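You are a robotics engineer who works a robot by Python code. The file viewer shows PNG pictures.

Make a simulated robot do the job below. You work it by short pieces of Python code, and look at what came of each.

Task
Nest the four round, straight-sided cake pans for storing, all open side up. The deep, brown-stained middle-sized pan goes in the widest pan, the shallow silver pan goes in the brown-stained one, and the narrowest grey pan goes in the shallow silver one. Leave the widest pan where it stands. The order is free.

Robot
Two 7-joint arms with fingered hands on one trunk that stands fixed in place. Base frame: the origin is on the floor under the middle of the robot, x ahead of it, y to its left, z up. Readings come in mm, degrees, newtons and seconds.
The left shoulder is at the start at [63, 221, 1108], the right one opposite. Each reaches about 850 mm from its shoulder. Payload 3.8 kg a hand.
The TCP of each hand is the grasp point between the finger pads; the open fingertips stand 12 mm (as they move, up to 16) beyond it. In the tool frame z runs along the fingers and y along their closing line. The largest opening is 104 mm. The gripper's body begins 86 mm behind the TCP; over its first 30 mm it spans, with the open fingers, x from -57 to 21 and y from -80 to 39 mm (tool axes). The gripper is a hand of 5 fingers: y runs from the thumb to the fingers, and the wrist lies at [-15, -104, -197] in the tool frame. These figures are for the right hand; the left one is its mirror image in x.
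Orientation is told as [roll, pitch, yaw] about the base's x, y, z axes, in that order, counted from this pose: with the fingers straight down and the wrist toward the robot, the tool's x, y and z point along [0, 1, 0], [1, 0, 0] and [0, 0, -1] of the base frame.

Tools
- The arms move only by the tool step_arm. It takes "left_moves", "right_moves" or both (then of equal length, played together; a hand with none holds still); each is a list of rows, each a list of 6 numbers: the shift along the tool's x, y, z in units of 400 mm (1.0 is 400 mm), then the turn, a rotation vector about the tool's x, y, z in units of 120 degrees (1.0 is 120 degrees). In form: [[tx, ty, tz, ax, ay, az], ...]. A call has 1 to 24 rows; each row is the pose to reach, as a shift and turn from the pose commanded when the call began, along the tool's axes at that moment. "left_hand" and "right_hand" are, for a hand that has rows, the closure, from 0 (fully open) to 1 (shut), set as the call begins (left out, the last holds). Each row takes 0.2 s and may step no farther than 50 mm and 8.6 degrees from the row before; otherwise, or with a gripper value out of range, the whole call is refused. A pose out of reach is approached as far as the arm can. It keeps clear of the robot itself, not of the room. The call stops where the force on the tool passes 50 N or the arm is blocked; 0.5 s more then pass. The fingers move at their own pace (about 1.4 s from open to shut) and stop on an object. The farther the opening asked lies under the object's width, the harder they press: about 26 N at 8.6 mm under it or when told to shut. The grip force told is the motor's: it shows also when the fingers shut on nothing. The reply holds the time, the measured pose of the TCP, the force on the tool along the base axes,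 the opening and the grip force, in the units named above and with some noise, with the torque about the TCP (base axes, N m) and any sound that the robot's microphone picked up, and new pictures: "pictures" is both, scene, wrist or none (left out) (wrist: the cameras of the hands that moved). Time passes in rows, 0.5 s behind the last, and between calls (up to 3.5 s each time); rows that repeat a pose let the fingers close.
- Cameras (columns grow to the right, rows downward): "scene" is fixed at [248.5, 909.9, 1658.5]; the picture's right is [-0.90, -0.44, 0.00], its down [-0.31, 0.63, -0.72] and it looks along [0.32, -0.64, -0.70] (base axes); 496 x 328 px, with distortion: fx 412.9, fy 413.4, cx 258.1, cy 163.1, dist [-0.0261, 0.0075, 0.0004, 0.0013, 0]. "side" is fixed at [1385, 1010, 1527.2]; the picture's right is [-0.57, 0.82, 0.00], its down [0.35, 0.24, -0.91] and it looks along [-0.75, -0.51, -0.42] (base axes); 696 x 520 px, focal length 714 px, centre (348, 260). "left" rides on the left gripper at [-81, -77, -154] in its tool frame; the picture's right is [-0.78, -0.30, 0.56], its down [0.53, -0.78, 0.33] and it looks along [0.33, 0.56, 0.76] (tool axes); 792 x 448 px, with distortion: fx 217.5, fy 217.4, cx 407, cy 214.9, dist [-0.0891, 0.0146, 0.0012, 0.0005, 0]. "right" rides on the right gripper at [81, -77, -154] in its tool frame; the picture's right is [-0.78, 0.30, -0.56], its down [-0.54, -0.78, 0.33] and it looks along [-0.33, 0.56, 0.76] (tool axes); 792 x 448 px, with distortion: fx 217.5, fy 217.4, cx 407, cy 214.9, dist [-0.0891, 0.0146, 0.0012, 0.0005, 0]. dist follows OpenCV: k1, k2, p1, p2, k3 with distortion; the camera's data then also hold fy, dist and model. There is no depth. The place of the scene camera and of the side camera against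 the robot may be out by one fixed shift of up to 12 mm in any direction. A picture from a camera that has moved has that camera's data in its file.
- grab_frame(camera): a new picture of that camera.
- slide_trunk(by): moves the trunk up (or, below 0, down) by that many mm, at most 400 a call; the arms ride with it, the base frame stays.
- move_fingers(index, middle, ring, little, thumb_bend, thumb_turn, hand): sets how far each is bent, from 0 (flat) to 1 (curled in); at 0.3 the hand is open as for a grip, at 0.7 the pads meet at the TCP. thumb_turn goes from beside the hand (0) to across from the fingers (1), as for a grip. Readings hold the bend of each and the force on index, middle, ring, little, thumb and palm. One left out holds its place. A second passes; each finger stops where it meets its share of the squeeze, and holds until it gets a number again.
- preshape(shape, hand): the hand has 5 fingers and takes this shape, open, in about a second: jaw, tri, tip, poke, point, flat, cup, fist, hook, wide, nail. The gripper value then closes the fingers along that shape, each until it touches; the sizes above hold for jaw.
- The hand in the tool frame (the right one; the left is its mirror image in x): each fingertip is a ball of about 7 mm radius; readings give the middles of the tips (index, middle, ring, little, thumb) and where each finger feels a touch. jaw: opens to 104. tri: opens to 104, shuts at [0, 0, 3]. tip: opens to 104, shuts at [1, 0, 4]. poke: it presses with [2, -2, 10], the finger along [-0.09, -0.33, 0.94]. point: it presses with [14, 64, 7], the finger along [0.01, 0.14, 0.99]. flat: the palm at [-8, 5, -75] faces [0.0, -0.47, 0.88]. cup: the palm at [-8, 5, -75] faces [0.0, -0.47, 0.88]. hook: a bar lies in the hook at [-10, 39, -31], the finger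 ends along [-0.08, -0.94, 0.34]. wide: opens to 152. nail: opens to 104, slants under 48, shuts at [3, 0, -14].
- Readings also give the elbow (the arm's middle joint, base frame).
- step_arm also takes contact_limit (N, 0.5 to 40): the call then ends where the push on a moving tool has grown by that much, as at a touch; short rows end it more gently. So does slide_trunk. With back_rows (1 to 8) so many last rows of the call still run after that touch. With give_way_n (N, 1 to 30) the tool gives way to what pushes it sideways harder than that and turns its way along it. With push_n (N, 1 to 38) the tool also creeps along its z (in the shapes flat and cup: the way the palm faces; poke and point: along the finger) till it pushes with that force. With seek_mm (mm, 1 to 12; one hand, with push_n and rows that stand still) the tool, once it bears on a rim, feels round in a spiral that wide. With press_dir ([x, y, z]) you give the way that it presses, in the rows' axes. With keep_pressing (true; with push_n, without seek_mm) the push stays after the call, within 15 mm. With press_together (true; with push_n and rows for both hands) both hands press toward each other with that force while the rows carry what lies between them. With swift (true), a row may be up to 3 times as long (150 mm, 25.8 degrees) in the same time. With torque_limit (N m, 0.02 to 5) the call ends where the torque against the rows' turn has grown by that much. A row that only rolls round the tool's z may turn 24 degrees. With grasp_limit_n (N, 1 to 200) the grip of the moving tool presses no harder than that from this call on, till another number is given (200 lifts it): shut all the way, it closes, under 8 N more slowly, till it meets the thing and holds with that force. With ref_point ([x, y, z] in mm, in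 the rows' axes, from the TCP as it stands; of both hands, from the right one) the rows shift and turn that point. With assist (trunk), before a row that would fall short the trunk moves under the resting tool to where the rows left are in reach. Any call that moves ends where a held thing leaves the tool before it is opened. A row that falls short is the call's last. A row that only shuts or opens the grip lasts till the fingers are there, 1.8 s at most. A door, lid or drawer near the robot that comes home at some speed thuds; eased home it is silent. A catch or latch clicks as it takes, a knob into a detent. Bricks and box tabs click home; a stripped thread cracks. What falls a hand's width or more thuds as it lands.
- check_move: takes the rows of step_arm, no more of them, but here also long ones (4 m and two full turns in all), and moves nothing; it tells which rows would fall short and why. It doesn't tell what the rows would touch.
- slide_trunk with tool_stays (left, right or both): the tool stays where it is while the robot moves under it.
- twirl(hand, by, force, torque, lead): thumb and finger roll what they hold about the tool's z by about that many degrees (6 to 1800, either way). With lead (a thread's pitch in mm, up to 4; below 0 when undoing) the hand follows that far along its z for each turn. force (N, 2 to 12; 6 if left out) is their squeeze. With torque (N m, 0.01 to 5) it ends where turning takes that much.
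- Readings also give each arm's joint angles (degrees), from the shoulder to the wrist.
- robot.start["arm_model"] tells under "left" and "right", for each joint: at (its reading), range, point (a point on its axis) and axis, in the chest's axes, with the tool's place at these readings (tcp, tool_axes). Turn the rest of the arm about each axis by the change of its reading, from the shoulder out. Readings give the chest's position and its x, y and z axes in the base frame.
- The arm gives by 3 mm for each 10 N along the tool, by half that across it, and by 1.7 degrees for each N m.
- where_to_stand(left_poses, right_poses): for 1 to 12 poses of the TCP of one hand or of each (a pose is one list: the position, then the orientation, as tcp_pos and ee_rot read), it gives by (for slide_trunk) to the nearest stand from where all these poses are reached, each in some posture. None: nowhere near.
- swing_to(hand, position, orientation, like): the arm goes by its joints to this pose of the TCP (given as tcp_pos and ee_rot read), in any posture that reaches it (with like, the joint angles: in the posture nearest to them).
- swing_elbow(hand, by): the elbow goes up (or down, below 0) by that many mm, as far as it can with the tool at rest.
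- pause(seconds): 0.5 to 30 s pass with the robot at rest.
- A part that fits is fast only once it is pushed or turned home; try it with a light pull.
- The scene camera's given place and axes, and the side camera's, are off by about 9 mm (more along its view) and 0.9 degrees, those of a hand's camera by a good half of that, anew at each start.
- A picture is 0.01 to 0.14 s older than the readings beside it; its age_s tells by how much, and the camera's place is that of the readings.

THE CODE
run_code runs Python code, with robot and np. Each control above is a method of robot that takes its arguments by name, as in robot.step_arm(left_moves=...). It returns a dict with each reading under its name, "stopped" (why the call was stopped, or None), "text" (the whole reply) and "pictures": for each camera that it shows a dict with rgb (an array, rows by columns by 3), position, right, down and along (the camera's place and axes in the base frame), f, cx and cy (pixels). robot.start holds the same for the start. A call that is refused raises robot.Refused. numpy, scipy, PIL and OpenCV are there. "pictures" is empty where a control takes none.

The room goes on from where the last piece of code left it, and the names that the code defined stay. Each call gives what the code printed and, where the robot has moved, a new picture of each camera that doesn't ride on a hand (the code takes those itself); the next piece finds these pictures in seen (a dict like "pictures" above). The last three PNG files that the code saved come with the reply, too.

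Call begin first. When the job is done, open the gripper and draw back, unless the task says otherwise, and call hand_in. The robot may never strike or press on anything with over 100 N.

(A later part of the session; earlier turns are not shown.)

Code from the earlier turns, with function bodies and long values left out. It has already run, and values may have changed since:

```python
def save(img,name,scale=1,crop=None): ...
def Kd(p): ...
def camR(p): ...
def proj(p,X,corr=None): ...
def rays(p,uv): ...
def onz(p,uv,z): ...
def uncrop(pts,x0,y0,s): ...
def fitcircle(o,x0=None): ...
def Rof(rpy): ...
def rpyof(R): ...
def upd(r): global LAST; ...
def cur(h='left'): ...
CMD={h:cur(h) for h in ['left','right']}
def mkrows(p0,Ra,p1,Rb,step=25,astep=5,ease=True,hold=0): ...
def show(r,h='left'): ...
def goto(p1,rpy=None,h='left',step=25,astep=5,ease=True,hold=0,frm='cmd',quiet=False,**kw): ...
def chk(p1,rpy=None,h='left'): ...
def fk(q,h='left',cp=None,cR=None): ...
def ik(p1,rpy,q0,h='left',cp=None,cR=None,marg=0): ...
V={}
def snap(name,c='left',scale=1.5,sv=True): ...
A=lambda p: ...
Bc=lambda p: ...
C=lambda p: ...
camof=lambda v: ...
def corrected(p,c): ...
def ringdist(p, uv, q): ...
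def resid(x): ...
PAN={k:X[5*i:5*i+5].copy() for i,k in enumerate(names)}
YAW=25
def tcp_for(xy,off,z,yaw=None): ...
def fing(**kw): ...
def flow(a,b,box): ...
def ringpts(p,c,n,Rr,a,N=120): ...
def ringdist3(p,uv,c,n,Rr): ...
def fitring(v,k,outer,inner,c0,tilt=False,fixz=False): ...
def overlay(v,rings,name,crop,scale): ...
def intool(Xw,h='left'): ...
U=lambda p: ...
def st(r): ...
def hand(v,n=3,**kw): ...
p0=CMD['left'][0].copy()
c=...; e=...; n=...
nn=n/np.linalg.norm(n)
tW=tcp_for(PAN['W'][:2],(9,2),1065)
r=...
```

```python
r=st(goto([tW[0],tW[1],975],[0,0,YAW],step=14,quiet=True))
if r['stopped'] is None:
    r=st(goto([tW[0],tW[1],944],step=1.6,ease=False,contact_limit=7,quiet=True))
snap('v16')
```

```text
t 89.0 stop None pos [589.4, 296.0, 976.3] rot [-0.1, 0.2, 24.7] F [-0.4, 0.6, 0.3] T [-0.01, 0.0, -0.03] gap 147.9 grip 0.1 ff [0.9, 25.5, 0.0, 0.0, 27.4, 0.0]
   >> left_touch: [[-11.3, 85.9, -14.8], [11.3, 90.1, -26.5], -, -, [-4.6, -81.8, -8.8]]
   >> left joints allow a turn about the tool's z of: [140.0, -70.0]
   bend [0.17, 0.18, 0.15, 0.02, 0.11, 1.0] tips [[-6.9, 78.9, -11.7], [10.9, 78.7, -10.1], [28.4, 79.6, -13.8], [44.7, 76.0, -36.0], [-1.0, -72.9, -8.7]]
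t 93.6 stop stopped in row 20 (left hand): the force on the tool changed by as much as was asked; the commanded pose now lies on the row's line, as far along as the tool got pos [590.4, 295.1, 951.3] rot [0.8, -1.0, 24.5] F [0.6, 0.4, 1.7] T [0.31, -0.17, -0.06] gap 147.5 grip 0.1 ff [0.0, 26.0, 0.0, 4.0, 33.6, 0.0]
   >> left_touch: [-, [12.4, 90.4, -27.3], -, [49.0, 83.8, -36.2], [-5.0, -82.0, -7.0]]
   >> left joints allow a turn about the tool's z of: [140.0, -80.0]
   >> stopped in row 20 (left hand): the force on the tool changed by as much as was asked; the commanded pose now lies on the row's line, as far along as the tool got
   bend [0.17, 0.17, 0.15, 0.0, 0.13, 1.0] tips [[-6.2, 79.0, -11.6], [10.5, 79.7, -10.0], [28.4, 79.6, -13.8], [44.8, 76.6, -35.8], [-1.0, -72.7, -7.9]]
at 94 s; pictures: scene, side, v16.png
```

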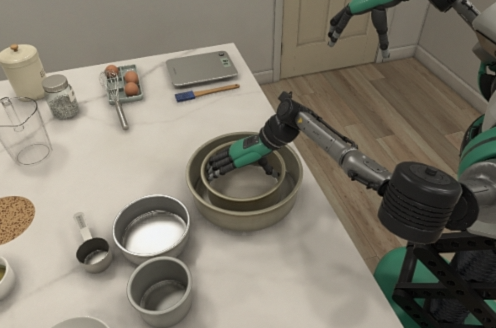

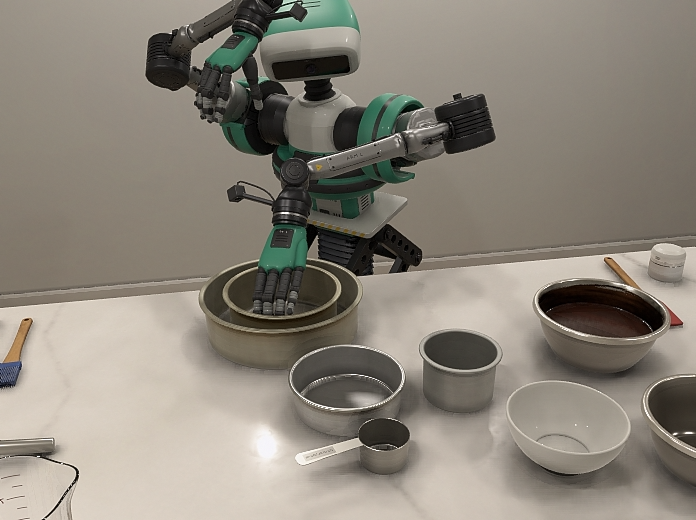

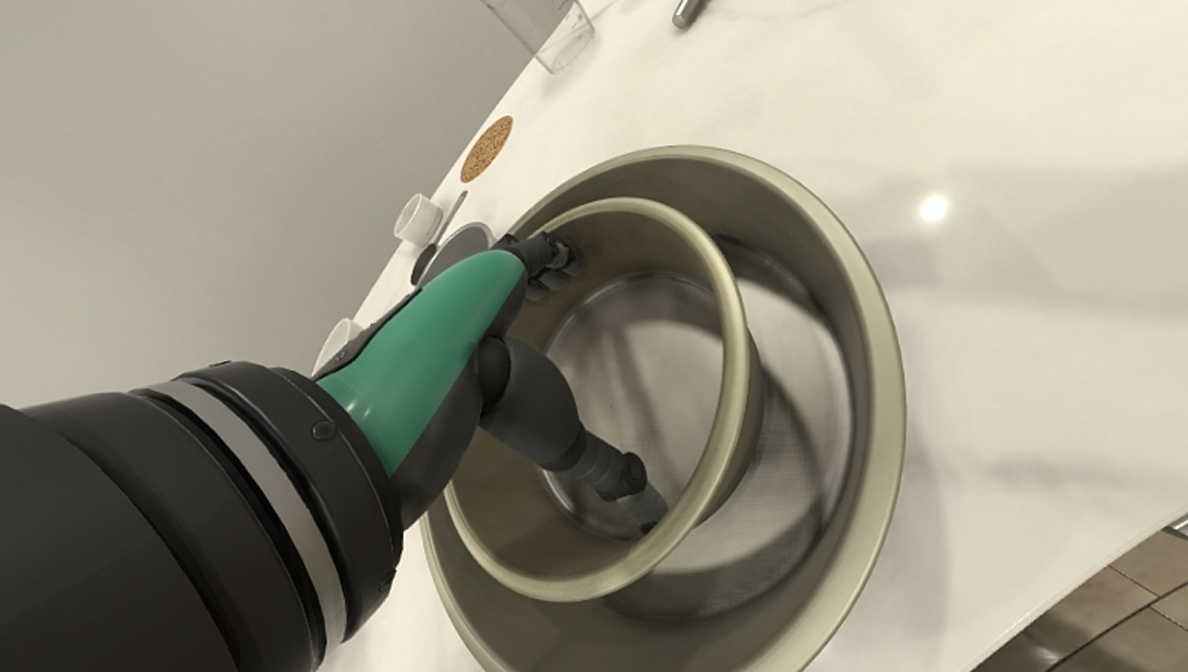

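```python
r=hand(0.15,n=3)
r=hand(0.35,n=3)
CMD['left']=cur(); p1=CMD['left'][0].copy()
if max(r['left_finger forces'])<1:
    r=st(goto([p1[0],p1[1],1070],[0,0,YAW],step=18,quiet=True))
    if r['stopped']: r=st(goto([p1[0],p1[1],1070],[0,0,YAW],step=18,quiet=True))
snap('v17')
```

```text
t 95.3 stop None pos [589.6, 294.5, 949.5] rot [-0.3, 0.1, 24.7] F [0.5, -0.3, -0.2] T [-0.01, 0.0, -0.01] gap 129.6 grip 0.0 ff [0.0, 0.0, 0.0, 0.0, 0.1, 0.0]
   >> left joints allow a turn about the tool's z of: [140.0, -80.0]
   bend [0.23, 0.23, 0.21, 0.14, 0.0, 1.0] tips [[-6.1, 71.2, -5.2], [10.6, 72.4, -3.4], [28.5, 72.2, -8.3], [43.3, 67.7, -28.0], [-0.7, -72.5, -6.1]]
t 96.7 stop None pos [589.7, 294.4, 949.6] rot [-0.3, 0.1, 24.7] F [-0.4, 0.6, -0.8] T [0.01, 0.01, -0.01] gap 96.6 grip 0.0 ff [0.0, 0.0, 0.0, 0.0, 0.0, 0.0]
   >> left joints allow a turn about the tool's z of: [140.0, -80.0]
   bend [0.33, 0.32, 0.32, 0.36, 0.33, 0.97] tips [[-6.1, 54.2, 3.7], [11.5, 55.8, 4.0], [28.5, 56.8, -0.3], [42.9, 53.0, -17.8], [0.3, -56.8, 2.3]]
t 99.2 stop None pos [589.1, 296.2, 1069.8] rot [0.2, 0.1, 25.3] F [0.5, -1.0, 0.4] T [-0.01, -0.04, 0.02] gap 96.8 grip 0.0 ff [0.1, 0.1, 0.0, 0.0, 0.0, 0.0]
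   >> left joints allow a turn about the tool's z of: [130.0, -60.0]
   bend [0.33, 0.32, 0.32, 0.36, 0.33, 0.97] tips [[-5.8, 56.0, 3.7], [11.5, 55.8, 4.0], [28.5, 56.8, -0.3], [42.9, 53.0, -17.8], [0.3, -56.8, 2.3]]
at 99 s; pictures: scene, side, v17.png
```

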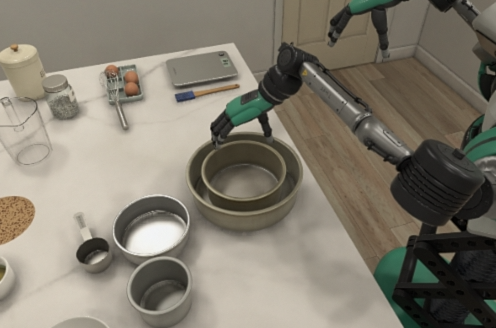

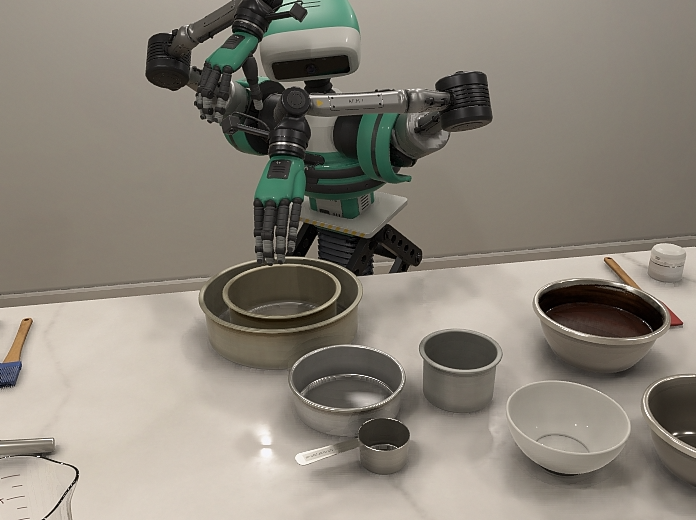

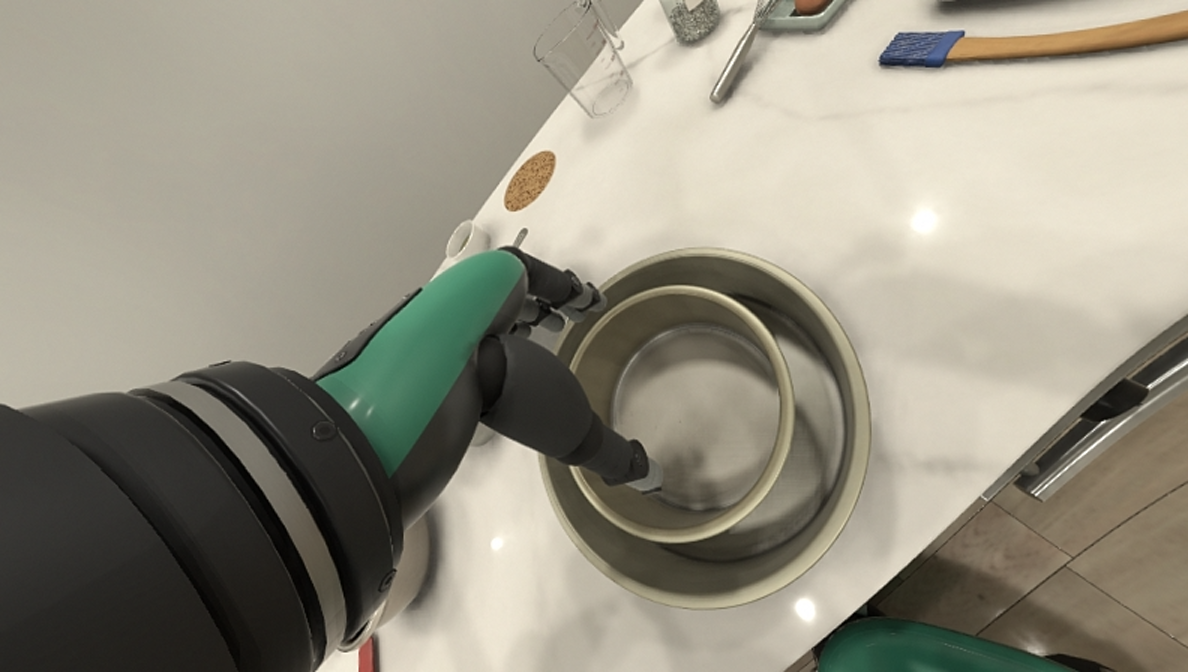

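```python
save(V['v17']['rgb'],'a.png',4,(340,150,600,420))
tS=tcp_for(PAN['S'][:2],(5,2),1020); print(tS)
chk([tS[0],tS[1],1040],[0,0,YAW]); chk([tS[0],tS[1],930],[0,0,YAW])
```

```text
[ 701.43192711  510.75613276 1020.        ]
every row is in reach
left fingertips at the last pose, as now bent (base frame): [[754.0, 529.0, 1037.0], [748.0, 545.0, 1037.0], [741.0, 561.0, 1041.0], [731.0, 573.0, 1059.0], [650.0, 487.0, 1039.0]]
every row is in reach
left fingertips at the last pose, as now bent (base frame): [[754.0, 530.0, 927.0], [747.0, 545.0, 927.0], [741.0, 561.0, 931.0], [731.0, 573.0, 949.0], [650.0, 488.0, 929.0]]
at 99 s; pictures: scene, side, a.png
```

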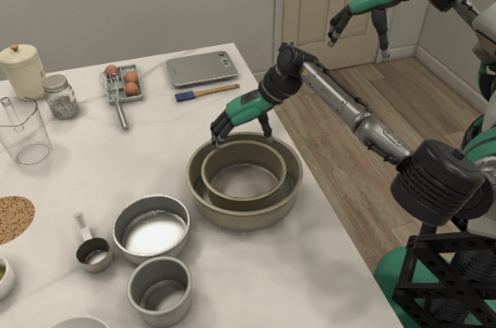

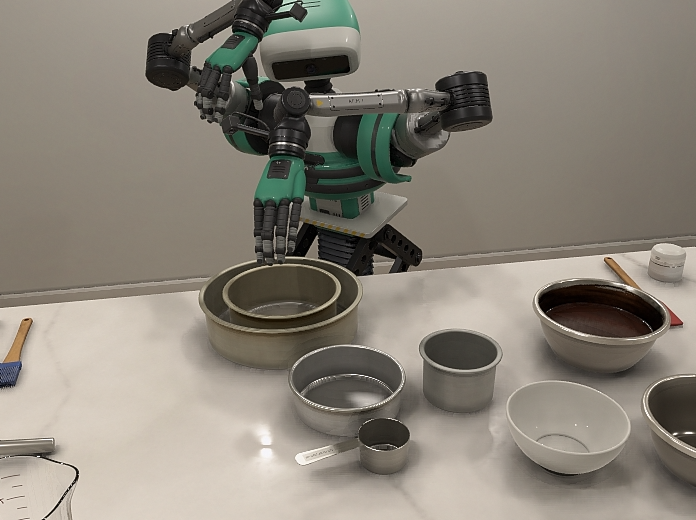

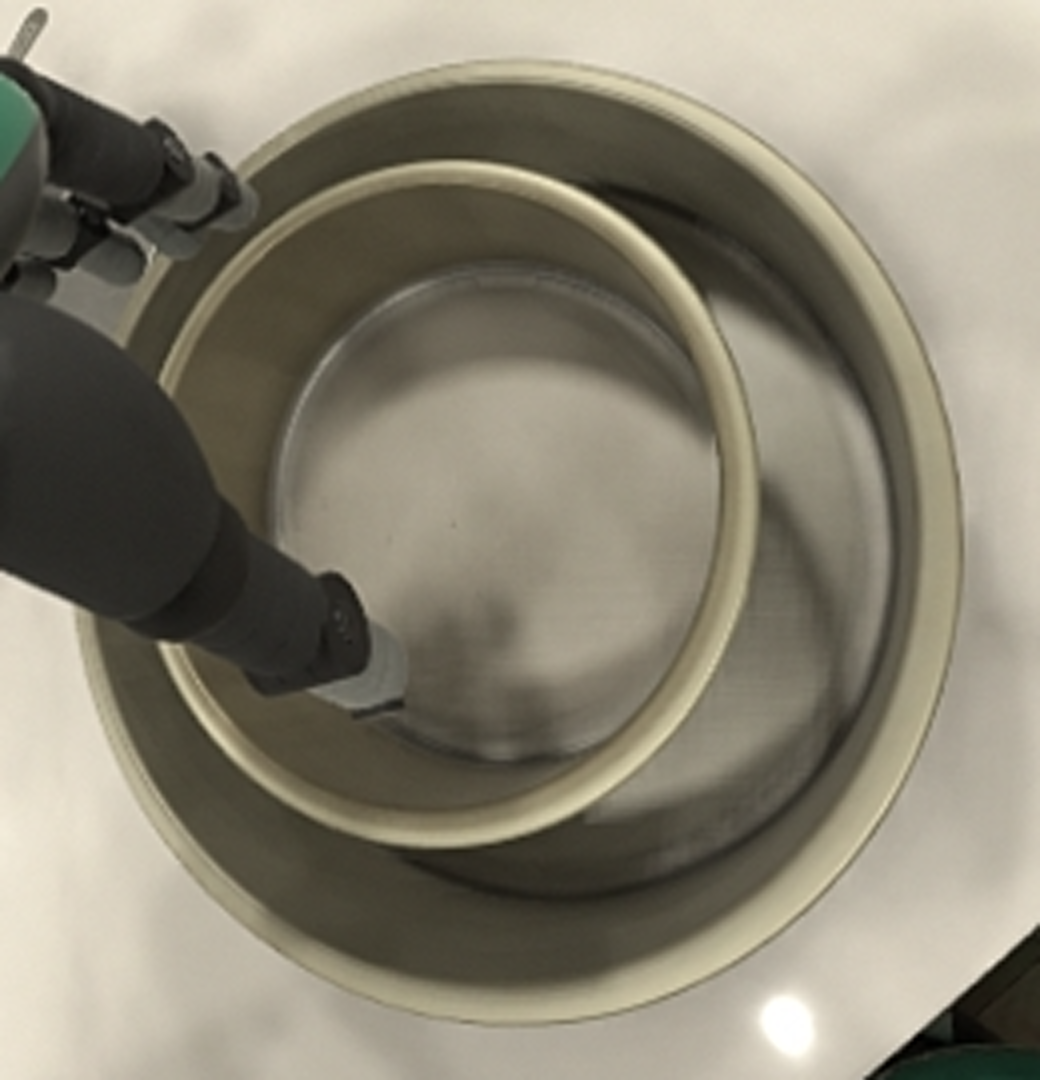

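```python
U=lambda p:uncrop(p,340,150,4)
cB2,n,e=fitring('v17','B',U([(455,158),(759,490),(430,849),(260,228),(680,262),(660,755),(240,772),(165,375)]),U([(455,185),(720,490),(430,811)]),[588,304,985])
print(cB2.round(1),e.round(1))
cW2,n,e=fitring('v17','W',U([(525,59),(964,540),(530,1025),(76,610),(820,200),(850,865),(200,872),(300,124)]),U([(525,85),(917,540),(530,987)]),[588,304,985])
print(cW2.round(1),e.round(1))
r=hand(0.42,n=2)
r=st(goto([tS[0],tS[1],1040],[0,0,YAW],step=28,quiet=True))
r=st(goto([tS[0],tS[1],1000],step=15,hold=2,quiet=True)); print(r['left_joint angles'],r['left_elbow'],r['chest position'])
snap('v18',sv=False)
overlay('v18',[('S',PAN['S'][:3],[0,0,1]),('B',cB2,[0,0,1]),('W',cW2,[0,0,1])],'a.png',(300,130,600,430),3.5)
```

```text
[587.7 304.9 990.2] [ 0.1 -0.2  0.   0.8  0.9  0.6  0.4 -2.3 -0.4 -0.7 -0.5]
[587.2 302.9 983.1] [ 0.9  0.2  0.2  0.1 -1.5  0.1 -1.7 -0.3  0.4 -0.8  0.5]
t 100.9 stop None pos [589.1, 296.3, 1069.6] rot [0.2, 0.1, 25.3] F [-0.2, -2.1, 0.0] T [0.0, 0.01, -0.02] gap 89.7 grip 0.1 ff [0.0, 0.1, 0.0, 0.0, 0.1, 0.0]
   >> left joints allow a turn about the tool's z of: [130.0, -60.0]
   bend [0.36, 0.36, 0.36, 0.36, 0.37, 0.98] tips [[-6.3, 47.1, 6.0], [11.2, 50.6, 4.0], [28.3, 52.5, -0.3], [42.9, 52.2, -16.4], [-0.7, -51.8, 3.2]]
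t 104.2 stop None pos [700.8, 512.2, 1039.7] rot [0.2, 0.2, 25.3] F [0.9, 0.2, -0.5] T [0.01, 0.0, -0.03] gap 89.9 grip 0.0 ff [0.0, 0.1, 0.1, 0.1, 0.0, 0.0]
   >> left joints allow a turn about the tool's z of: [20.0, -20.0]
   bend [0.36, 0.36, 0.36, 0.36, 0.37, 0.98] tips [[-6.3, 47.1, 6.0], [11.2, 50.6, 4.0], [28.3, 52.5, -0.3], [42.7, 50.6, -16.2], [-0.7, -51.8, 3.2]]
t 106.1 stop None pos [701.8, 510.6, 1000.8] rot [0.2, 0.1, 25.3] F [-0.1, 0.0, 0.3] T [0.02, -0.02, -0.03] gap 89.9 grip 0.1 ff [0.1, 0.0, 0.0, 0.0, 0.0, 0.0]
   >> left joints allow a turn about the tool's z of: [20.0, -30.0]
   bend [0.36, 0.36, 0.36, 0.36, 0.37, 0.98] tips [[-6.3, 47.1, 6.0], [11.2, 50.6, 4.0], [28.3, 52.5, -0.3], [42.7, 50.6, -16.2], [-0.7, -51.8, 3.2]]
[-57.9, 136.5, 58.2, 38.9, 100.3, -56.8, 20.0] [281.0, 405.5, 1177.2] [25.2, 0.2, 1115.3]
at 106 s; pictures: scene, side, a.png
```

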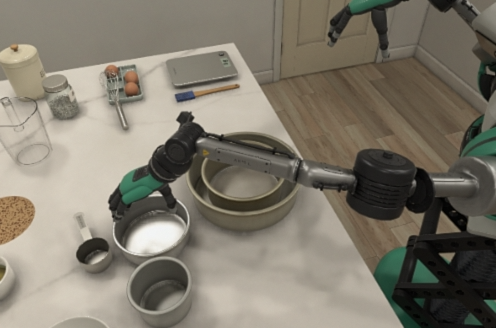

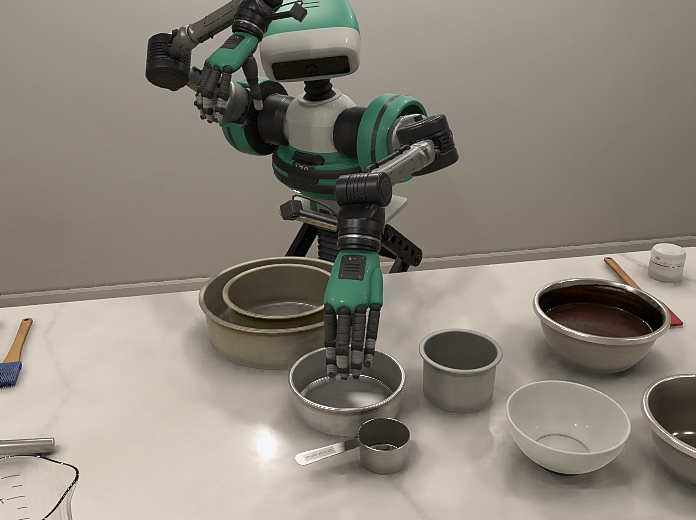

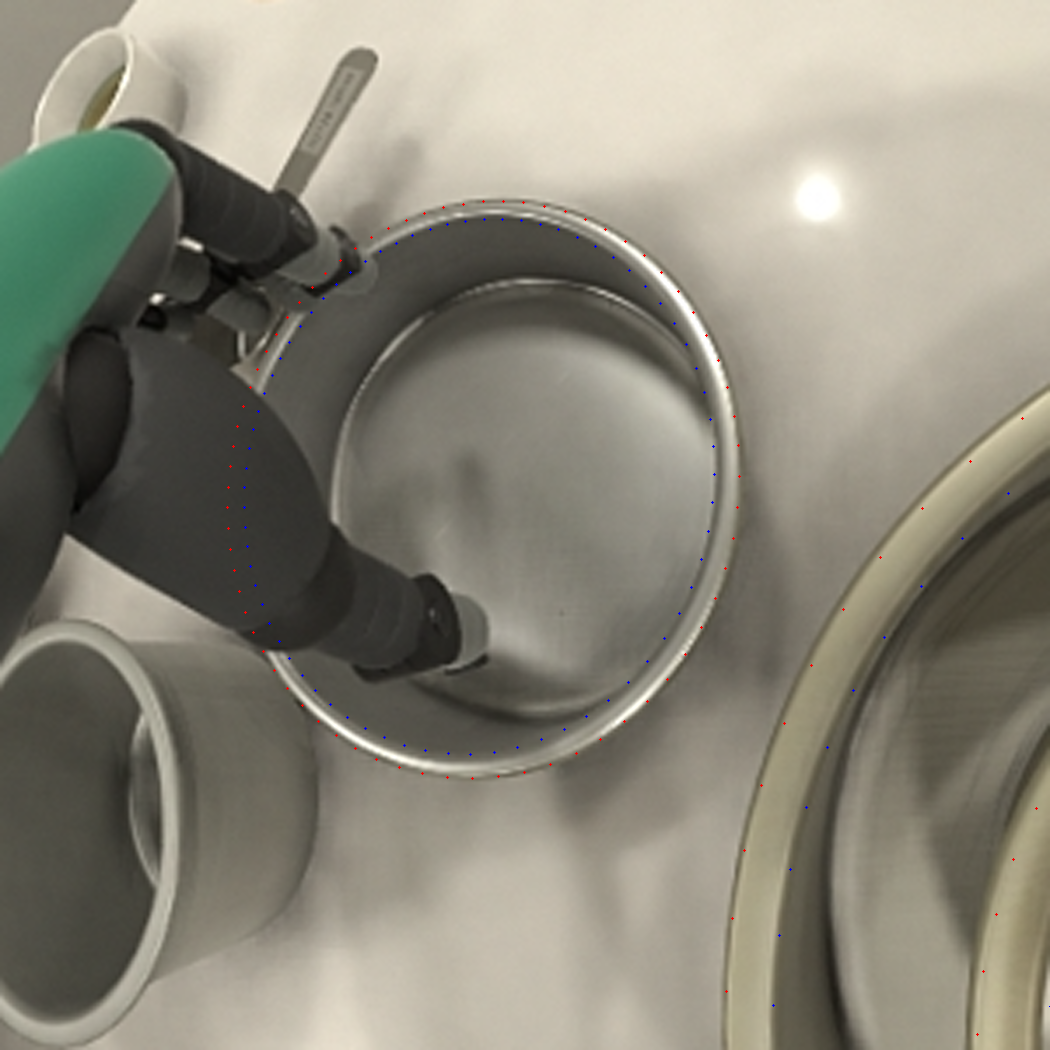

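```python
r=st(goto([tS[0],tS[1],933],step=5,ease=False,contact_limit=4,quiet=True))
if r['stopped'] is None:
    for v in [0.33,0.30,0.27,0.245]:
        r=hand(v,n=2)
        if r['left_finger forces'][4]>5: break
    r=st(upd(robot.pause(seconds=1.5)))
snap('v19',sv=False); save(V['v19']['rgb'],'a.png',3,(260,100,560,420))
```

```text
t 109.4 stop None pos [701.1, 512.3, 934.2] rot [0.3, 0.1, 25.3] F [-0.3, 0.2, -0.3] T [0.03, 0.03, 0.0] gap 89.9 grip 0.1 ff [0.1, 0.1, 0.0, 0.0, 0.1, 0.0]
   >> left joints allow a turn about the tool's z of: [20.0, -30.0]
   bend [0.36, 0.36, 0.36, 0.36, 0.37, 0.98] tips [[-6.3, 47.1, 6.0], [11.2, 50.6, 4.0], [28.3, 52.5, -0.3], [42.7, 50.6, -16.2], [-0.7, -51.8, 3.2]]
t 110.4 stop None pos [701.2, 512.5, 933.9] rot [0.2, 0.1, 25.3] F [-0.1, -1.1, -0.3] T [0.0, -0.03, -0.03] gap 103.1 grip 0.0 ff [0.0, 0.0, 0.0, 0.0, 0.1, 0.0]
   >> left joints allow a turn about the tool's z of: [20.0, -30.0]
   bend [0.31, 0.31, 0.31, 0.34, 0.33, 0.97] tips [[-6.3, 58.5, 3.0], [12.0, 58.3, 4.0], [28.5, 58.7, -0.4], [43.1, 53.1, -17.5], [0.0, -58.7, 2.1]]
t 111.3 stop None pos [701.2, 512.4, 934.0] rot [0.3, 0.1, 25.3] F [0.9, 0.3, -0.1] T [0.0, 0.02, 0.01] gap 96.9 grip 0.0 ff [0.1, 0.1, 0.0, 0.0, 0.1, 0.0]
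   >> left joints allow a turn about the tool's z of: [20.0, -30.0]
   bend [0.31, 0.29, 0.29, 0.3, 0.35, 0.97] tips [[-6.6, 56.3, 4.5], [11.4, 59.9, 2.4], [27.2, 61.3, -0.1], [42.8, 56.3, -19.1], [0.3, -61.1, 0.8]]
t 112.7 stop None pos [701.3, 512.5, 933.8] rot [0.3, 0.1, 25.3] F [0.0, -0.1, -0.7] T [-0.03, -0.02, -0.01] gap 109.2 grip 0.1 ff [0.0, 0.6, 0.0, 3.5, 4.5, 0.0]
   >> left_touch: [-, [11.6, 75.7, -13.6], -, [46.1, 63.6, -17.1], [-2.8, -69.0, -2.2]]
   >> left joints allow a turn about the tool's z of: [20.0, -30.0]
   bend [0.29, 0.29, 0.28, 0.3, 0.38, 0.99] tips [[-5.5, 58.4, 2.0], [10.5, 61.7, 1.9], [28.2, 63.3, -0.8], [42.1, 58.6, -21.1], [0.8, -60.7, 0.3]]
t 113.8 stop None pos [700.3, 512.8, 934.2] rot [0.2, 0.1, 25.3] F [0.0, 0.0, 0.0] T [-0.02, 0.0, 0.02] gap 117.6 grip 10.5 ff [0.1, 0.1, 0.0, 0.7, 0.4, 0.0]
   >> left_touch: [-, -, -, [46.7, 65.7, -18.7], [-3.1, -68.0, -3.0]]
   >> left joints allow a turn about the tool's z of: [20.0, -30.0]
   bend [0.31, 0.29, 0.27, 0.27, 0.38, 1.0] tips [[-5.2, 55.4, 4.0], [10.5, 61.7, 1.9], [28.3, 65.5, -2.2], [42.1, 58.6, -21.1], [0.8, -59.2, -0.1]]
t 115.2 stop None pos [701.3, 512.0, 934.6] rot [0.4, -0.2, 25.2] F [0.7, 0.3, 0.7] T [0.14, -0.16, -0.01] gap 114.6 grip 0.0 ff [0.0, 3.4, 0.0, 6.3, 10.5, 0.1]
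   >> left_touch: [-, [11.9, 76.6, -14.8], -, [46.6, 65.7, -19.2], [-2.8, -68.0, -1.7]]
   bend [0.28, 0.28, 0.27, 0.27, 0.13, 1.0] tips [[-6.1, 64.8, -0.1], [10.7, 63.2, 1.3], [28.3, 65.5, -2.2], [42.1, 58.6, -21.1], [1.0, -61.2, -0.3]]
at 115 s; pictures: scene, side, a.png
```

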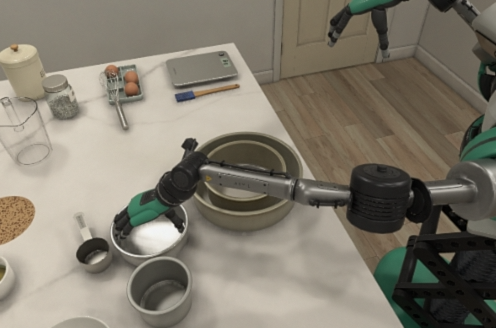

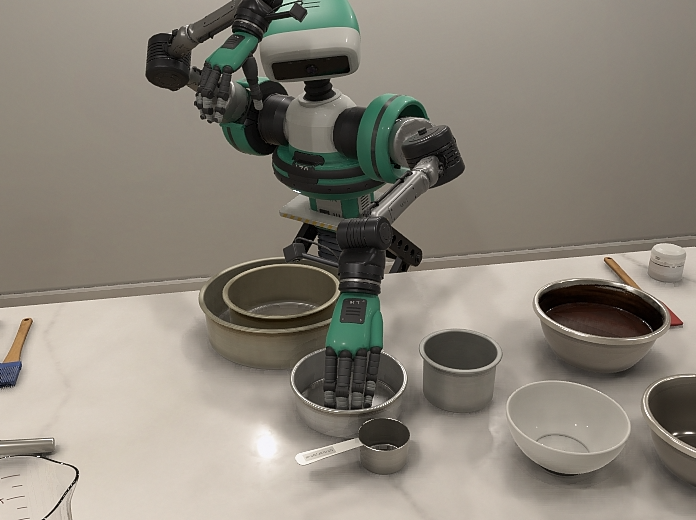

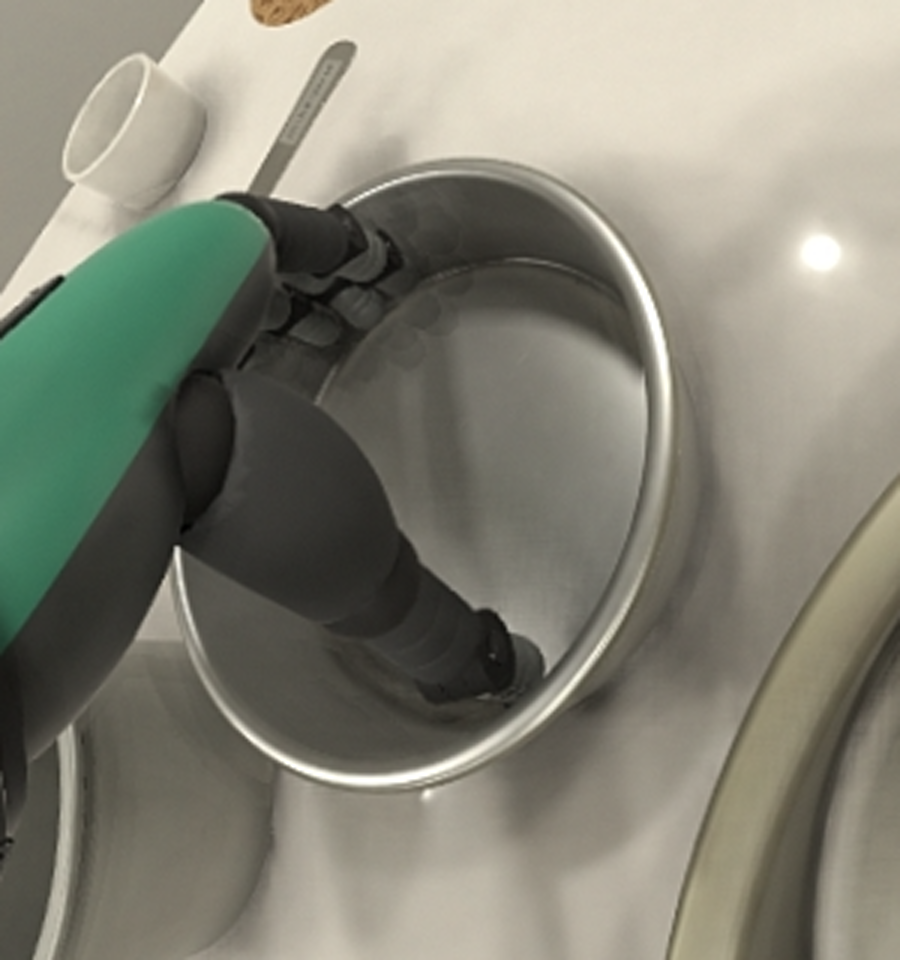

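```python
r=hand(0.205,n=2)
for i in range(6):
    r=upd(robot.pause(seconds=0.7)); print(r['time_s'],r['stopped'],r['left_finger forces'],r['left_gripper_force'],r['left_force'],r['left_finger_gap'],r['left_fingertips'][4])
    if max(r['left_finger forces'])>48:
        r=hand(0.235); break
st(r)
snap('v19',sv=False); save(V['v19']['rgb'],'a.png',3,(260,100,560,420))
```

```text
t 116.3 stop None pos [701.8, 512.9, 934.5] rot [0.3, 0.1, 25.2] F [0.2, 0.4, -0.3] T [0.09, -0.07, 0.02] gap 118.6 grip 2.9 ff [0.1, 0.1, 0.1, 3.1, 3.4, 0.0]
   >> left_touch: [-, -, -, [46.0, 70.4, -20.5], [-0.7, -66.2, -20.9]]
   >> left joints allow a turn about the tool's z of: [20.0, -30.0]
   bend [0.3, 0.27, 0.25, 0.23, 0.38, 0.98] tips [[-5.4, 61.3, -1.3], [11.2, 65.3, -0.1], [27.8, 67.8, -3.9], [42.7, 64.2, -23.7], [1.0, -53.7, 1.1]]
117.0 None [0.1, 2.9, 0.7, 4.3, 8.2, 0.0] 0.5 [0.6, 0.9, 1.1] 119.6 [2.3, -58.2, 0.3]
117.8 None [0.0, 3.0, 0.5, 4.2, 8.5, 0.0] 0.5 [0.5, 1.1, 0.6] 120.5 [2.3, -58.2, 0.3]
118.5 None [0.0, 3.2, 0.6, 4.3, 8.5, 0.0] 0.7 [-0.1, 0.0, 1.3] 120.5 [2.3, -58.2, 0.3]
119.2 None [0.1, 3.2, 0.6, 4.3, 8.5, 0.0] 0.2 [0.6, 1.2, 0.9] 120.5 [2.3, -58.2, 0.3]
119.8 None [0.0, 3.1, 0.6, 4.2, 8.4, 0.0] 0.6 [0.6, -0.2, 1.4] 120.5 [2.3, -58.2, 0.3]
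120.5 None [0.0, 3.2, 0.6, 4.4, 8.5, 0.0] 0.3 [-0.2, 0.4, 0.9] 120.5 [2.3, -58.2, 0.3]
t 120.5 stop None pos [702.1, 512.7, 934.8] rot [0.4, -0.1, 25.1] F [-0.2, 0.4, 0.9] T [0.12, -0.1, -0.02] gap 120.5 grip 0.3 ff [0.0, 3.2, 0.6, 4.4, 8.5, 0.0]
   >> left_touch: [-, [11.5, 77.3, -16.5], [32.2, 74.0, -6.7], [45.6, 68.2, -20.0], [0.7, -67.2, -21.7]]
   bend [0.27, 0.28, 0.25, 0.25, 0.13, 0.99] tips [[-5.9, 65.7, -1.9], [11.0, 64.1, 0.1], [27.8, 66.4, -4.2], [42.3, 62.3, -22.7], [2.3, -58.2, 0.3]]
at 121 s; pictures: scene, side, a.png
```

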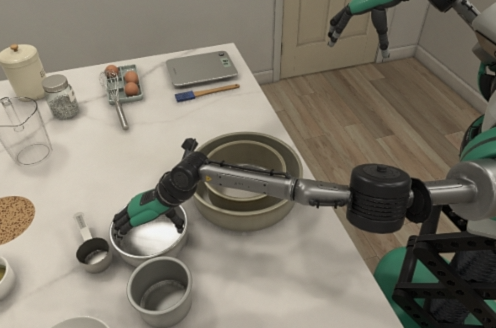

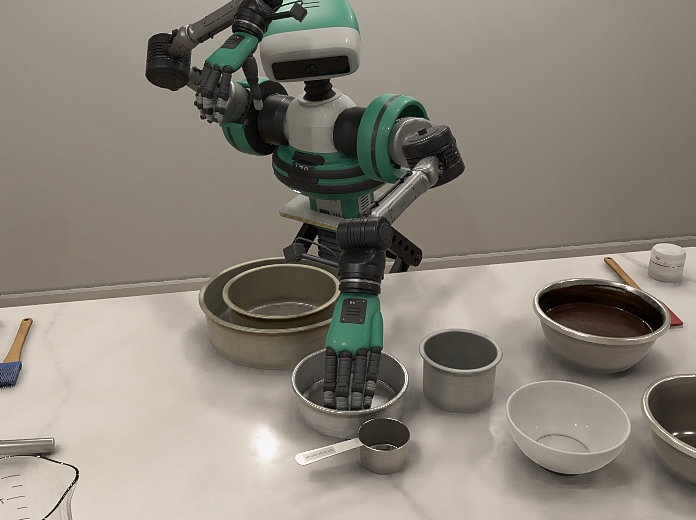

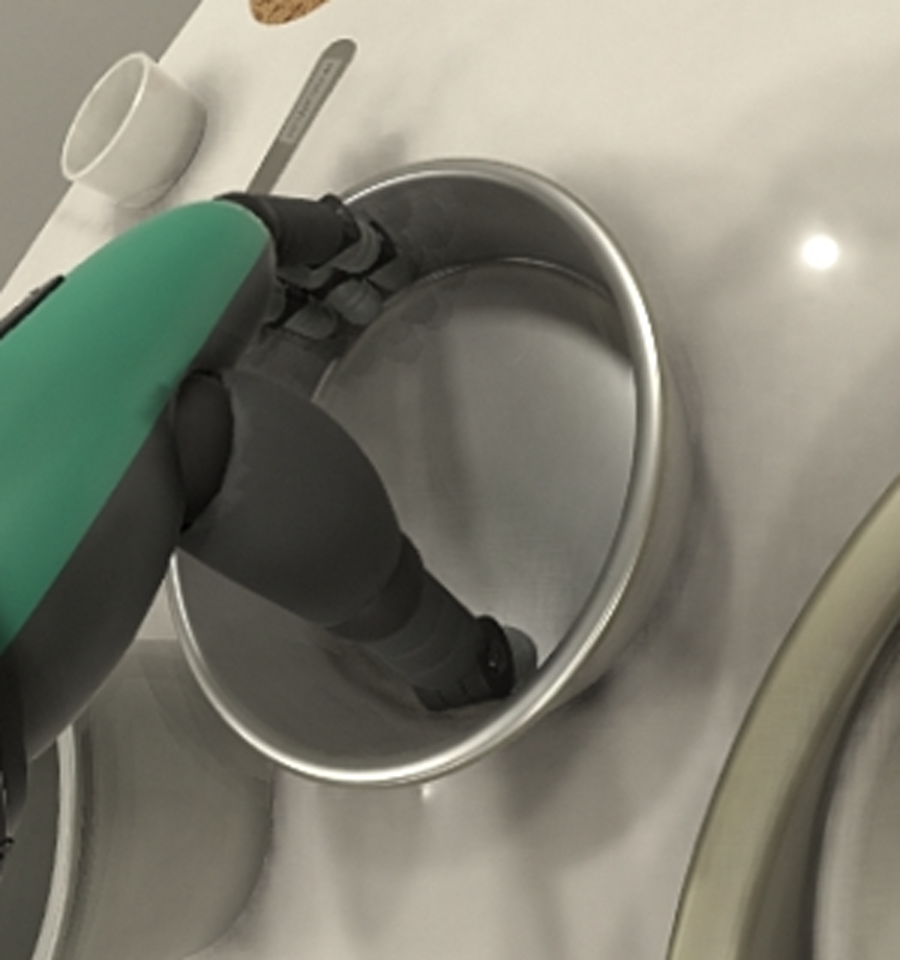

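```python
r=hand(0.36,n=2)
CMD['left']=cur()
tS2=tcp_for(PAN['S'][:2],(11,5),927.5)
r=st(goto(tS2,[0,0,YAW],step=1.5,ease=False,contact_limit=3,quiet=True))
if r['stopped'] and 'held' in r['stopped']:
    r=st(goto(tS2,[0,0,YAW],step=1.5,ease=False,contact_limit=3,quiet=True))
r=hand(0.18,n=3)
for i in range(6):
    r=upd(robot.pause(seconds=0.7)); print(r['time_s'],r['stopped'],r['left_finger forces'],r['left_gripper_force'],r['left_force'],r['left_finger_gap'],r['left_fingertips'][4])
    if max(r['left_finger forces'])>48:
        r=hand(0.22); break
st(r)
snap('v19',sv=False); save(V['v19']['rgb'],'a.png',3,(260,100,560,420))
```

```text
t 121.5 stop stopped in row 1 (left hand): the held thing left the tool; the commanded pose is now the measured one pos [701.7, 512.6, 934.5] rot [0.2, 0.1, 25.2] F [0.0, -0.2, 0.6] T [0.03, -0.01, 0.01] gap 92.7 grip 26.3 ff [0.1, 0.0, 0.0, 0.0, 0.0, 0.0]
   >> left joints allow a turn about the tool's z of: [20.0, -30.0]
   >> stopped in row 1 (left hand): the held thing left the tool; the commanded pose is now the measured one
   bend [0.37, 0.35, 0.32, 0.33, 0.34, 0.99] tips [[-6.1, 49.2, 5.3], [11.2, 52.6, 4.6], [28.1, 57.7, 0.1], [42.9, 54.2, -18.7], [0.3, -45.1, 5.0]]
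t 123.6 stop None pos [700.3, 503.8, 926.9] rot [0.3, 0.1, 25.2] F [0.1, 1.1, 0.2] T [0.0, 0.0, 0.01] gap 96.2 grip 0.1 ff [0.0, 0.1, 0.0, 0.0, 0.5, 0.0]
   >> left_touch: [-, -, -, -, [-3.8, -63.7, 7.9]]
   >> left joints allow a turn about the tool's z of: [20.0, -40.0]
   bend [0.33, 0.33, 0.32, 0.33, 0.34, 0.97] tips [[-5.5, 53.3, 3.6], [11.5, 55.9, 4.2], [28.1, 57.7, 0.1], [42.9, 54.2, -18.7], [-0.1, -55.7, 3.2]]
t 125.2 stop None pos [700.3, 504.0, 926.6] rot [0.3, 0.2, 25.2] F [0.0, -0.1, 0.3] T [0.01, 0.02, -0.02] gap 127.1 grip 5.1 ff [1.8, 4.7, 1.4, 2.0, 9.8, 0.0]
   >> left_touch: [[-10.3, 73.4, -4.6], [10.0, 78.1, -16.5], [28.6, 76.2, -21.7], [45.9, 71.0, -21.9], [-2.0, -65.5, 1.6]]
   >> left joints allow a turn about the tool's z of: [20.0, -40.0]
   bend [0.27, 0.28, 0.24, 0.21, 0.12, 1.0] tips [[-6.1, 67.2, -2.7], [10.7, 64.4, 0.3], [26.6, 69.2, -4.7], [42.1, 63.8, -24.9], [2.4, -58.8, -0.4]]
125.9 None [0.0, 3.4, 1.0, 2.4, 7.0, 0.0] 1.7 [-0.7, 0.3, -0.5] 121.3 [3.2, -58.1, 0.1]
126.6 None [1.2, 4.8, 1.4, 2.9, 10.2, 0.0] 0.8 [0.0, 0.2, -0.2] 121.5 [2.2, -57.6, -0.6]
127.3 None [1.2, 4.8, 1.5, 3.2, 10.1, 0.0] 0.1 [-0.2, 0.2, -0.5] 121.2 [2.2, -57.6, -0.6]
128.0 None [1.2, 4.7, 1.4, 3.1, 10.1, 0.0] 0.4 [-1.0, -0.1, -0.2] 121.2 [2.2, -57.6, -0.6]
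128.7 None [1.1, 4.6, 1.4, 3.1, 10.1, 0.0] 0.6 [-0.3, -0.3, 0.1] 121.2 [2.2, -57.6, -0.6]
129.4 None [1.2, 4.7, 1.4, 3.1, 10.2, 0.0] 0.1 [-0.8, -0.4, 0.9] 121.2 [2.2, -57.6, -0.6]
t 129.4 stop None pos [700.1, 503.8, 926.9] rot [0.2, 0.4, 25.2] F [-0.8, -0.4, 0.9] T [-0.01, 0.04, 0.01] gap 121.2 grip 0.1 ff [1.2, 4.7, 1.4, 3.1, 10.2, 0.0]
   >> left_touch: [[-10.3, 72.2, -4.8], [10.4, 77.3, -15.8], [28.2, 76.2, -21.7], [45.7, 70.6, -21.8], [0.2, -66.3, -22.2]]
   bend [0.26, 0.28, 0.24, 0.21, 0.08, 0.99] tips [[-6.5, 66.9, -1.9], [10.8, 63.0, -0.1], [27.0, 67.9, -5.1], [42.1, 63.8, -24.9], [2.2, -57.6, -0.6]]
at 129 s; pictures: scene, side, a.png
```

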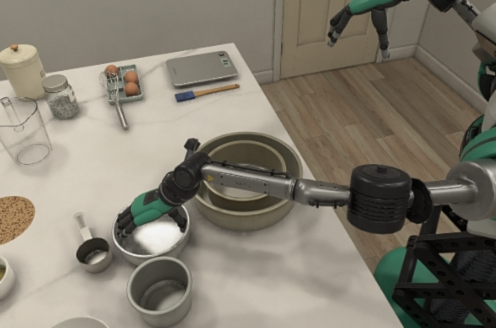

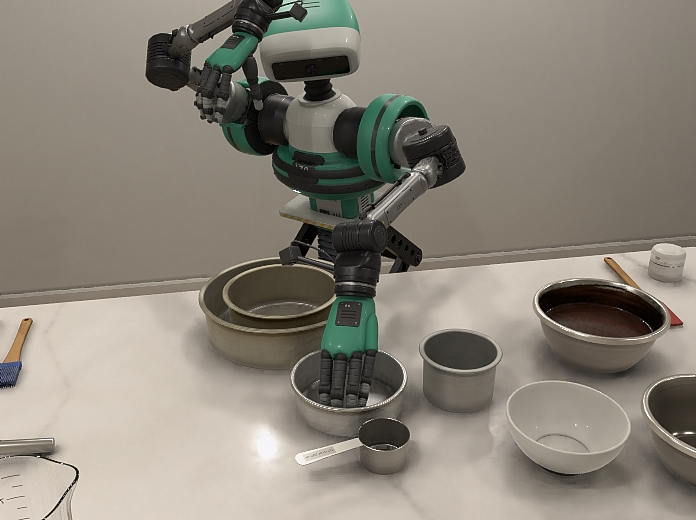

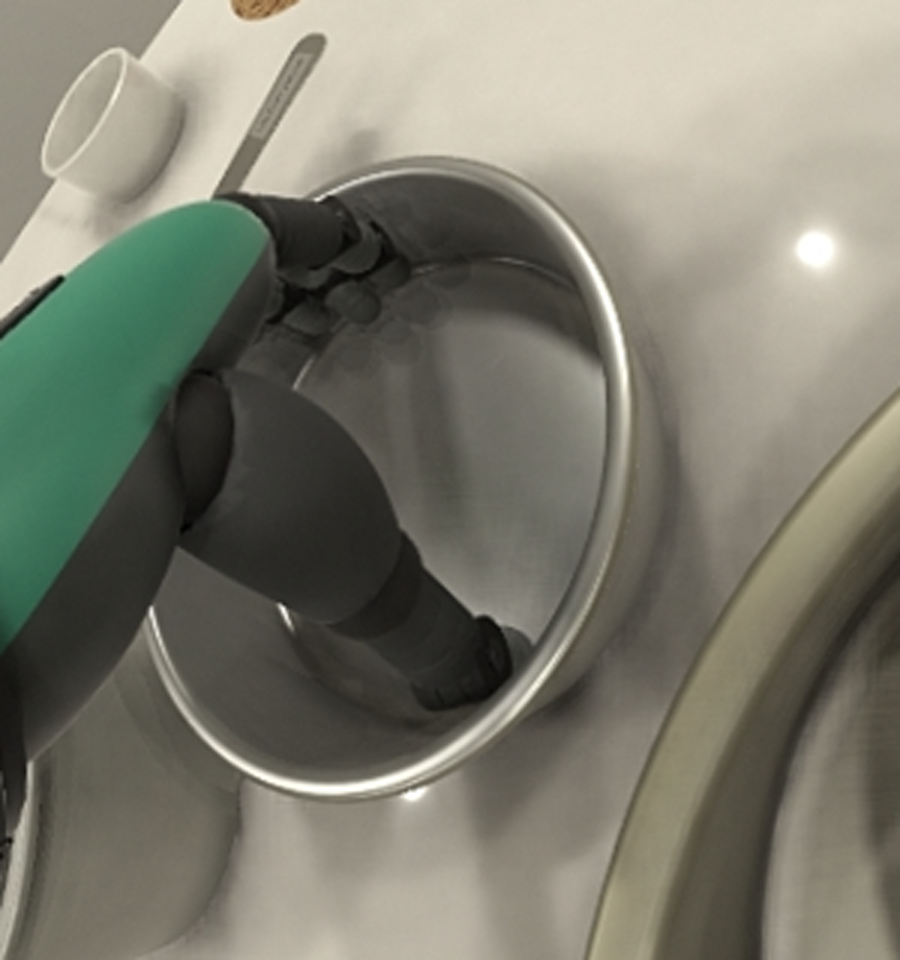

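```python
CMD['left']=cur(); p0=CMD['left'][0].copy()
r=st(goto(p0+[0,0,15],[0,0,YAW],step=3,hold=2,quiet=True))
snap('v20',sv=False)
r=st(upd(robot.pause(seconds=4)))
snap('v21',sv=False); save(V['v21']['rgb'],'a.png',3,(260,100,560,420))
for a,b in [('v19','v20'),('v20','v21')]:
    print(flow(a,b,(375,145,440,175)),flow(a,b,(335,345,400,375)),flow(a,b,(445,200,480,280)))
```

```text
t 131.4 stop None pos [699.7, 505.0, 942.0] rot [-0.3, -0.2, 24.7] F [0.1, -0.1, -0.8] T [-0.04, 0.0, 0.02] gap 121.6 grip 0.2 ff [1.2, 4.5, 1.3, 2.8, 9.7, 0.1]
   >> left_touch: [[-9.7, 73.1, -5.0], [10.9, 78.0, -16.2], [29.4, 76.1, -21.7], [46.5, 70.0, -22.8], [-0.3, -67.2, -22.1]]
   >> left joints allow a turn about the tool's z of: [30.0, -40.0]
   bend [0.26, 0.28, 0.24, 0.21, 0.08, 0.99] tips [[-6.5, 66.9, -1.9], [10.8, 63.0, -0.1], [27.4, 68.1, -5.7], [42.1, 63.8, -24.9], [2.2, -57.6, -0.6]]
t 135.4 stop None pos [699.6, 505.0, 941.9] rot [-0.3, -0.2, 24.7] F [-0.3, 0.8, -1.2] T [-0.03, 0.03, 0.03] gap 121.3 grip 0.3 ff [1.2, 4.6, 1.3, 2.8, 9.6, 0.0]
   >> left_touch: [[-10.1, 72.6, -5.4], [11.1, 78.0, -16.2], [28.4, 75.5, -22.3], [45.6, 69.9, -21.9], [0.2, -67.0, -22.0]]
   bend [0.26, 0.28, 0.24, 0.21, 0.08, 0.99] tips [[-6.5, 66.9, -1.9], [10.8, 63.0, -0.1], [27.4, 68.1, -5.7], [42.1, 63.8, -24.9], [2.2, -57.6, -0.6]]
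[ 0.28 -0.1 ] [ 0.9 -0.1] [0.1  0.64]
[ 0.02 -0.  ] [ 0.01 -0.  ] [-0.01 -0.  ]
at 135 s; pictures: scene, side, a.png
```

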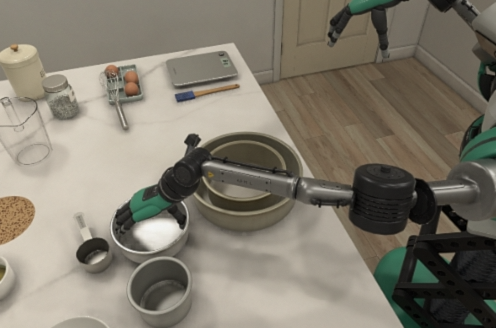

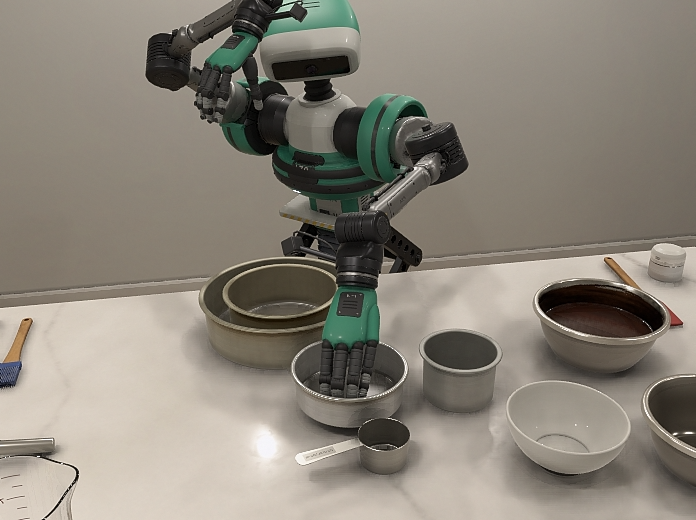

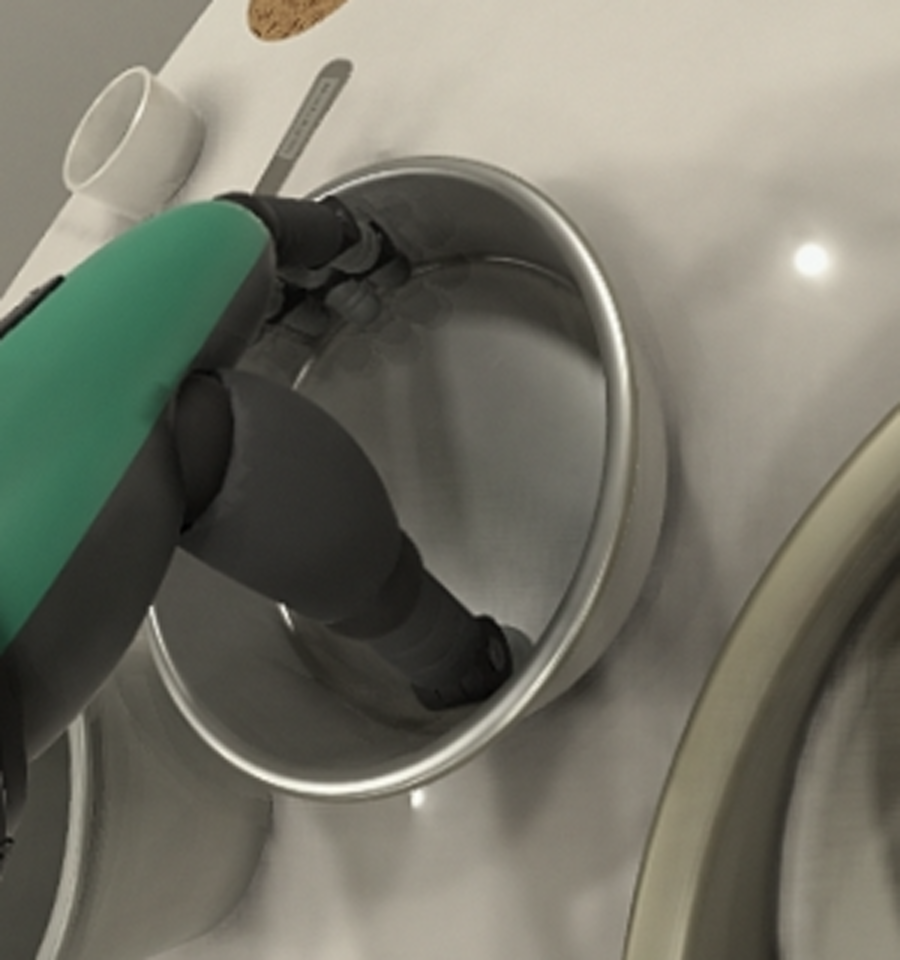

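```python
U=lambda p:uncrop(p,260,100,3)
c,n,e=fitring('v21','S',U([(432,155),(636,400),(345,801),(148,615),(570,225),(315,190),(500,738),(220,752),(600,595)]),U([(432,175),(607,400),(340,772),(540,642)]),[701,516,974],tilt=True)
offS=intool(c)
print(c.round(1),n.round(3),e.round(1),offS.round(1))
r=st(goto([p0[0],p0[1],1040],step=18,quiet=True))
tB2=tcp_for(cB2[:2],offS[:2],1040); print(tB2)
if r['stopped'] is None and r['left_finger forces'][4]>6:
    r=st(goto(tB2,[0,0,YAW],step=25,hold=2,quiet=True))
snap('v22',sv=False)
p,R=cur(); overlay('v22',[('S',p+R@offS,[0,0,1]),('B',cB2,[0,0,1]),('W',cW2,[0,0,1])],'a.png',(290,130,620,448),3.3)
print('S centre',(p+R@offS).round(1),'B',cB2.round(1))
```

```text
[697.8 518.3 973.1] [-0.029  0.02   1.   ] [-0.   0.2 -0.1 -0.1 -0.4 -0.   0.   0.2 -0.1  0.2  0.3  0.  -0.1] [ 12.7   4.  -31.2]
t 137.8 stop None pos [700.7, 504.9, 1042.0] rot [-0.3, -0.4, 24.7] F [0.4, 0.6, -1.7] T [-0.07, 0.0, 0.03] gap 121.3 grip 0.3 ff [1.2, 4.7, 1.2, 2.6, 9.6, 0.0]
   >> left_touch: [[-10.7, 73.1, -5.4], [11.7, 78.3, -16.6], [27.9, 76.5, -22.6], [45.9, 69.6, -21.4], [-0.3, -66.9, -21.8]]
   >> left joints allow a turn about the tool's z of: [20.0, -30.0]
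   bend [0.26, 0.28, 0.24, 0.21, 0.08, 0.99] tips [[-6.5, 66.9, -1.9], [10.8, 63.0, -0.1], [27.4, 68.1, -5.7], [42.1, 63.8, -24.9], [2.2, -57.6, -0.6]]
[ 589.41883874  291.71453937 1040.        ]
t 141.4 stop None pos [588.4, 291.1, 1038.2] rot [-0.4, -0.3, 24.6] F [-1.0, 0.3, -0.8] T [-0.01, 0.01, -0.02] gap 121.3 grip 0.9 ff [1.2, 4.8, 1.1, 2.5, 9.3, 0.0]
   >> left_touch: [[-10.8, 73.2, -4.5], [10.3, 78.3, -16.5], [28.9, 76.8, -22.1], [46.4, 70.2, -22.0], [0.6, -66.9, -22.3]]
   >> left joints allow a turn about the tool's z of: [130.0, -70.0]
   bend [0.26, 0.28, 0.24, 0.21, 0.08, 0.99] tips [[-6.5, 66.9, -1.9], [10.8, 63.0, -0.1], [27.4, 68.1, -5.7], [42.1, 63.8, -24.9], [2.2, -57.6, -0.6]]
S centre [ 586.5  304.4 1069.4] B [587.7 304.9 990.2]
at 141 s; pictures: scene, side, a.png
```

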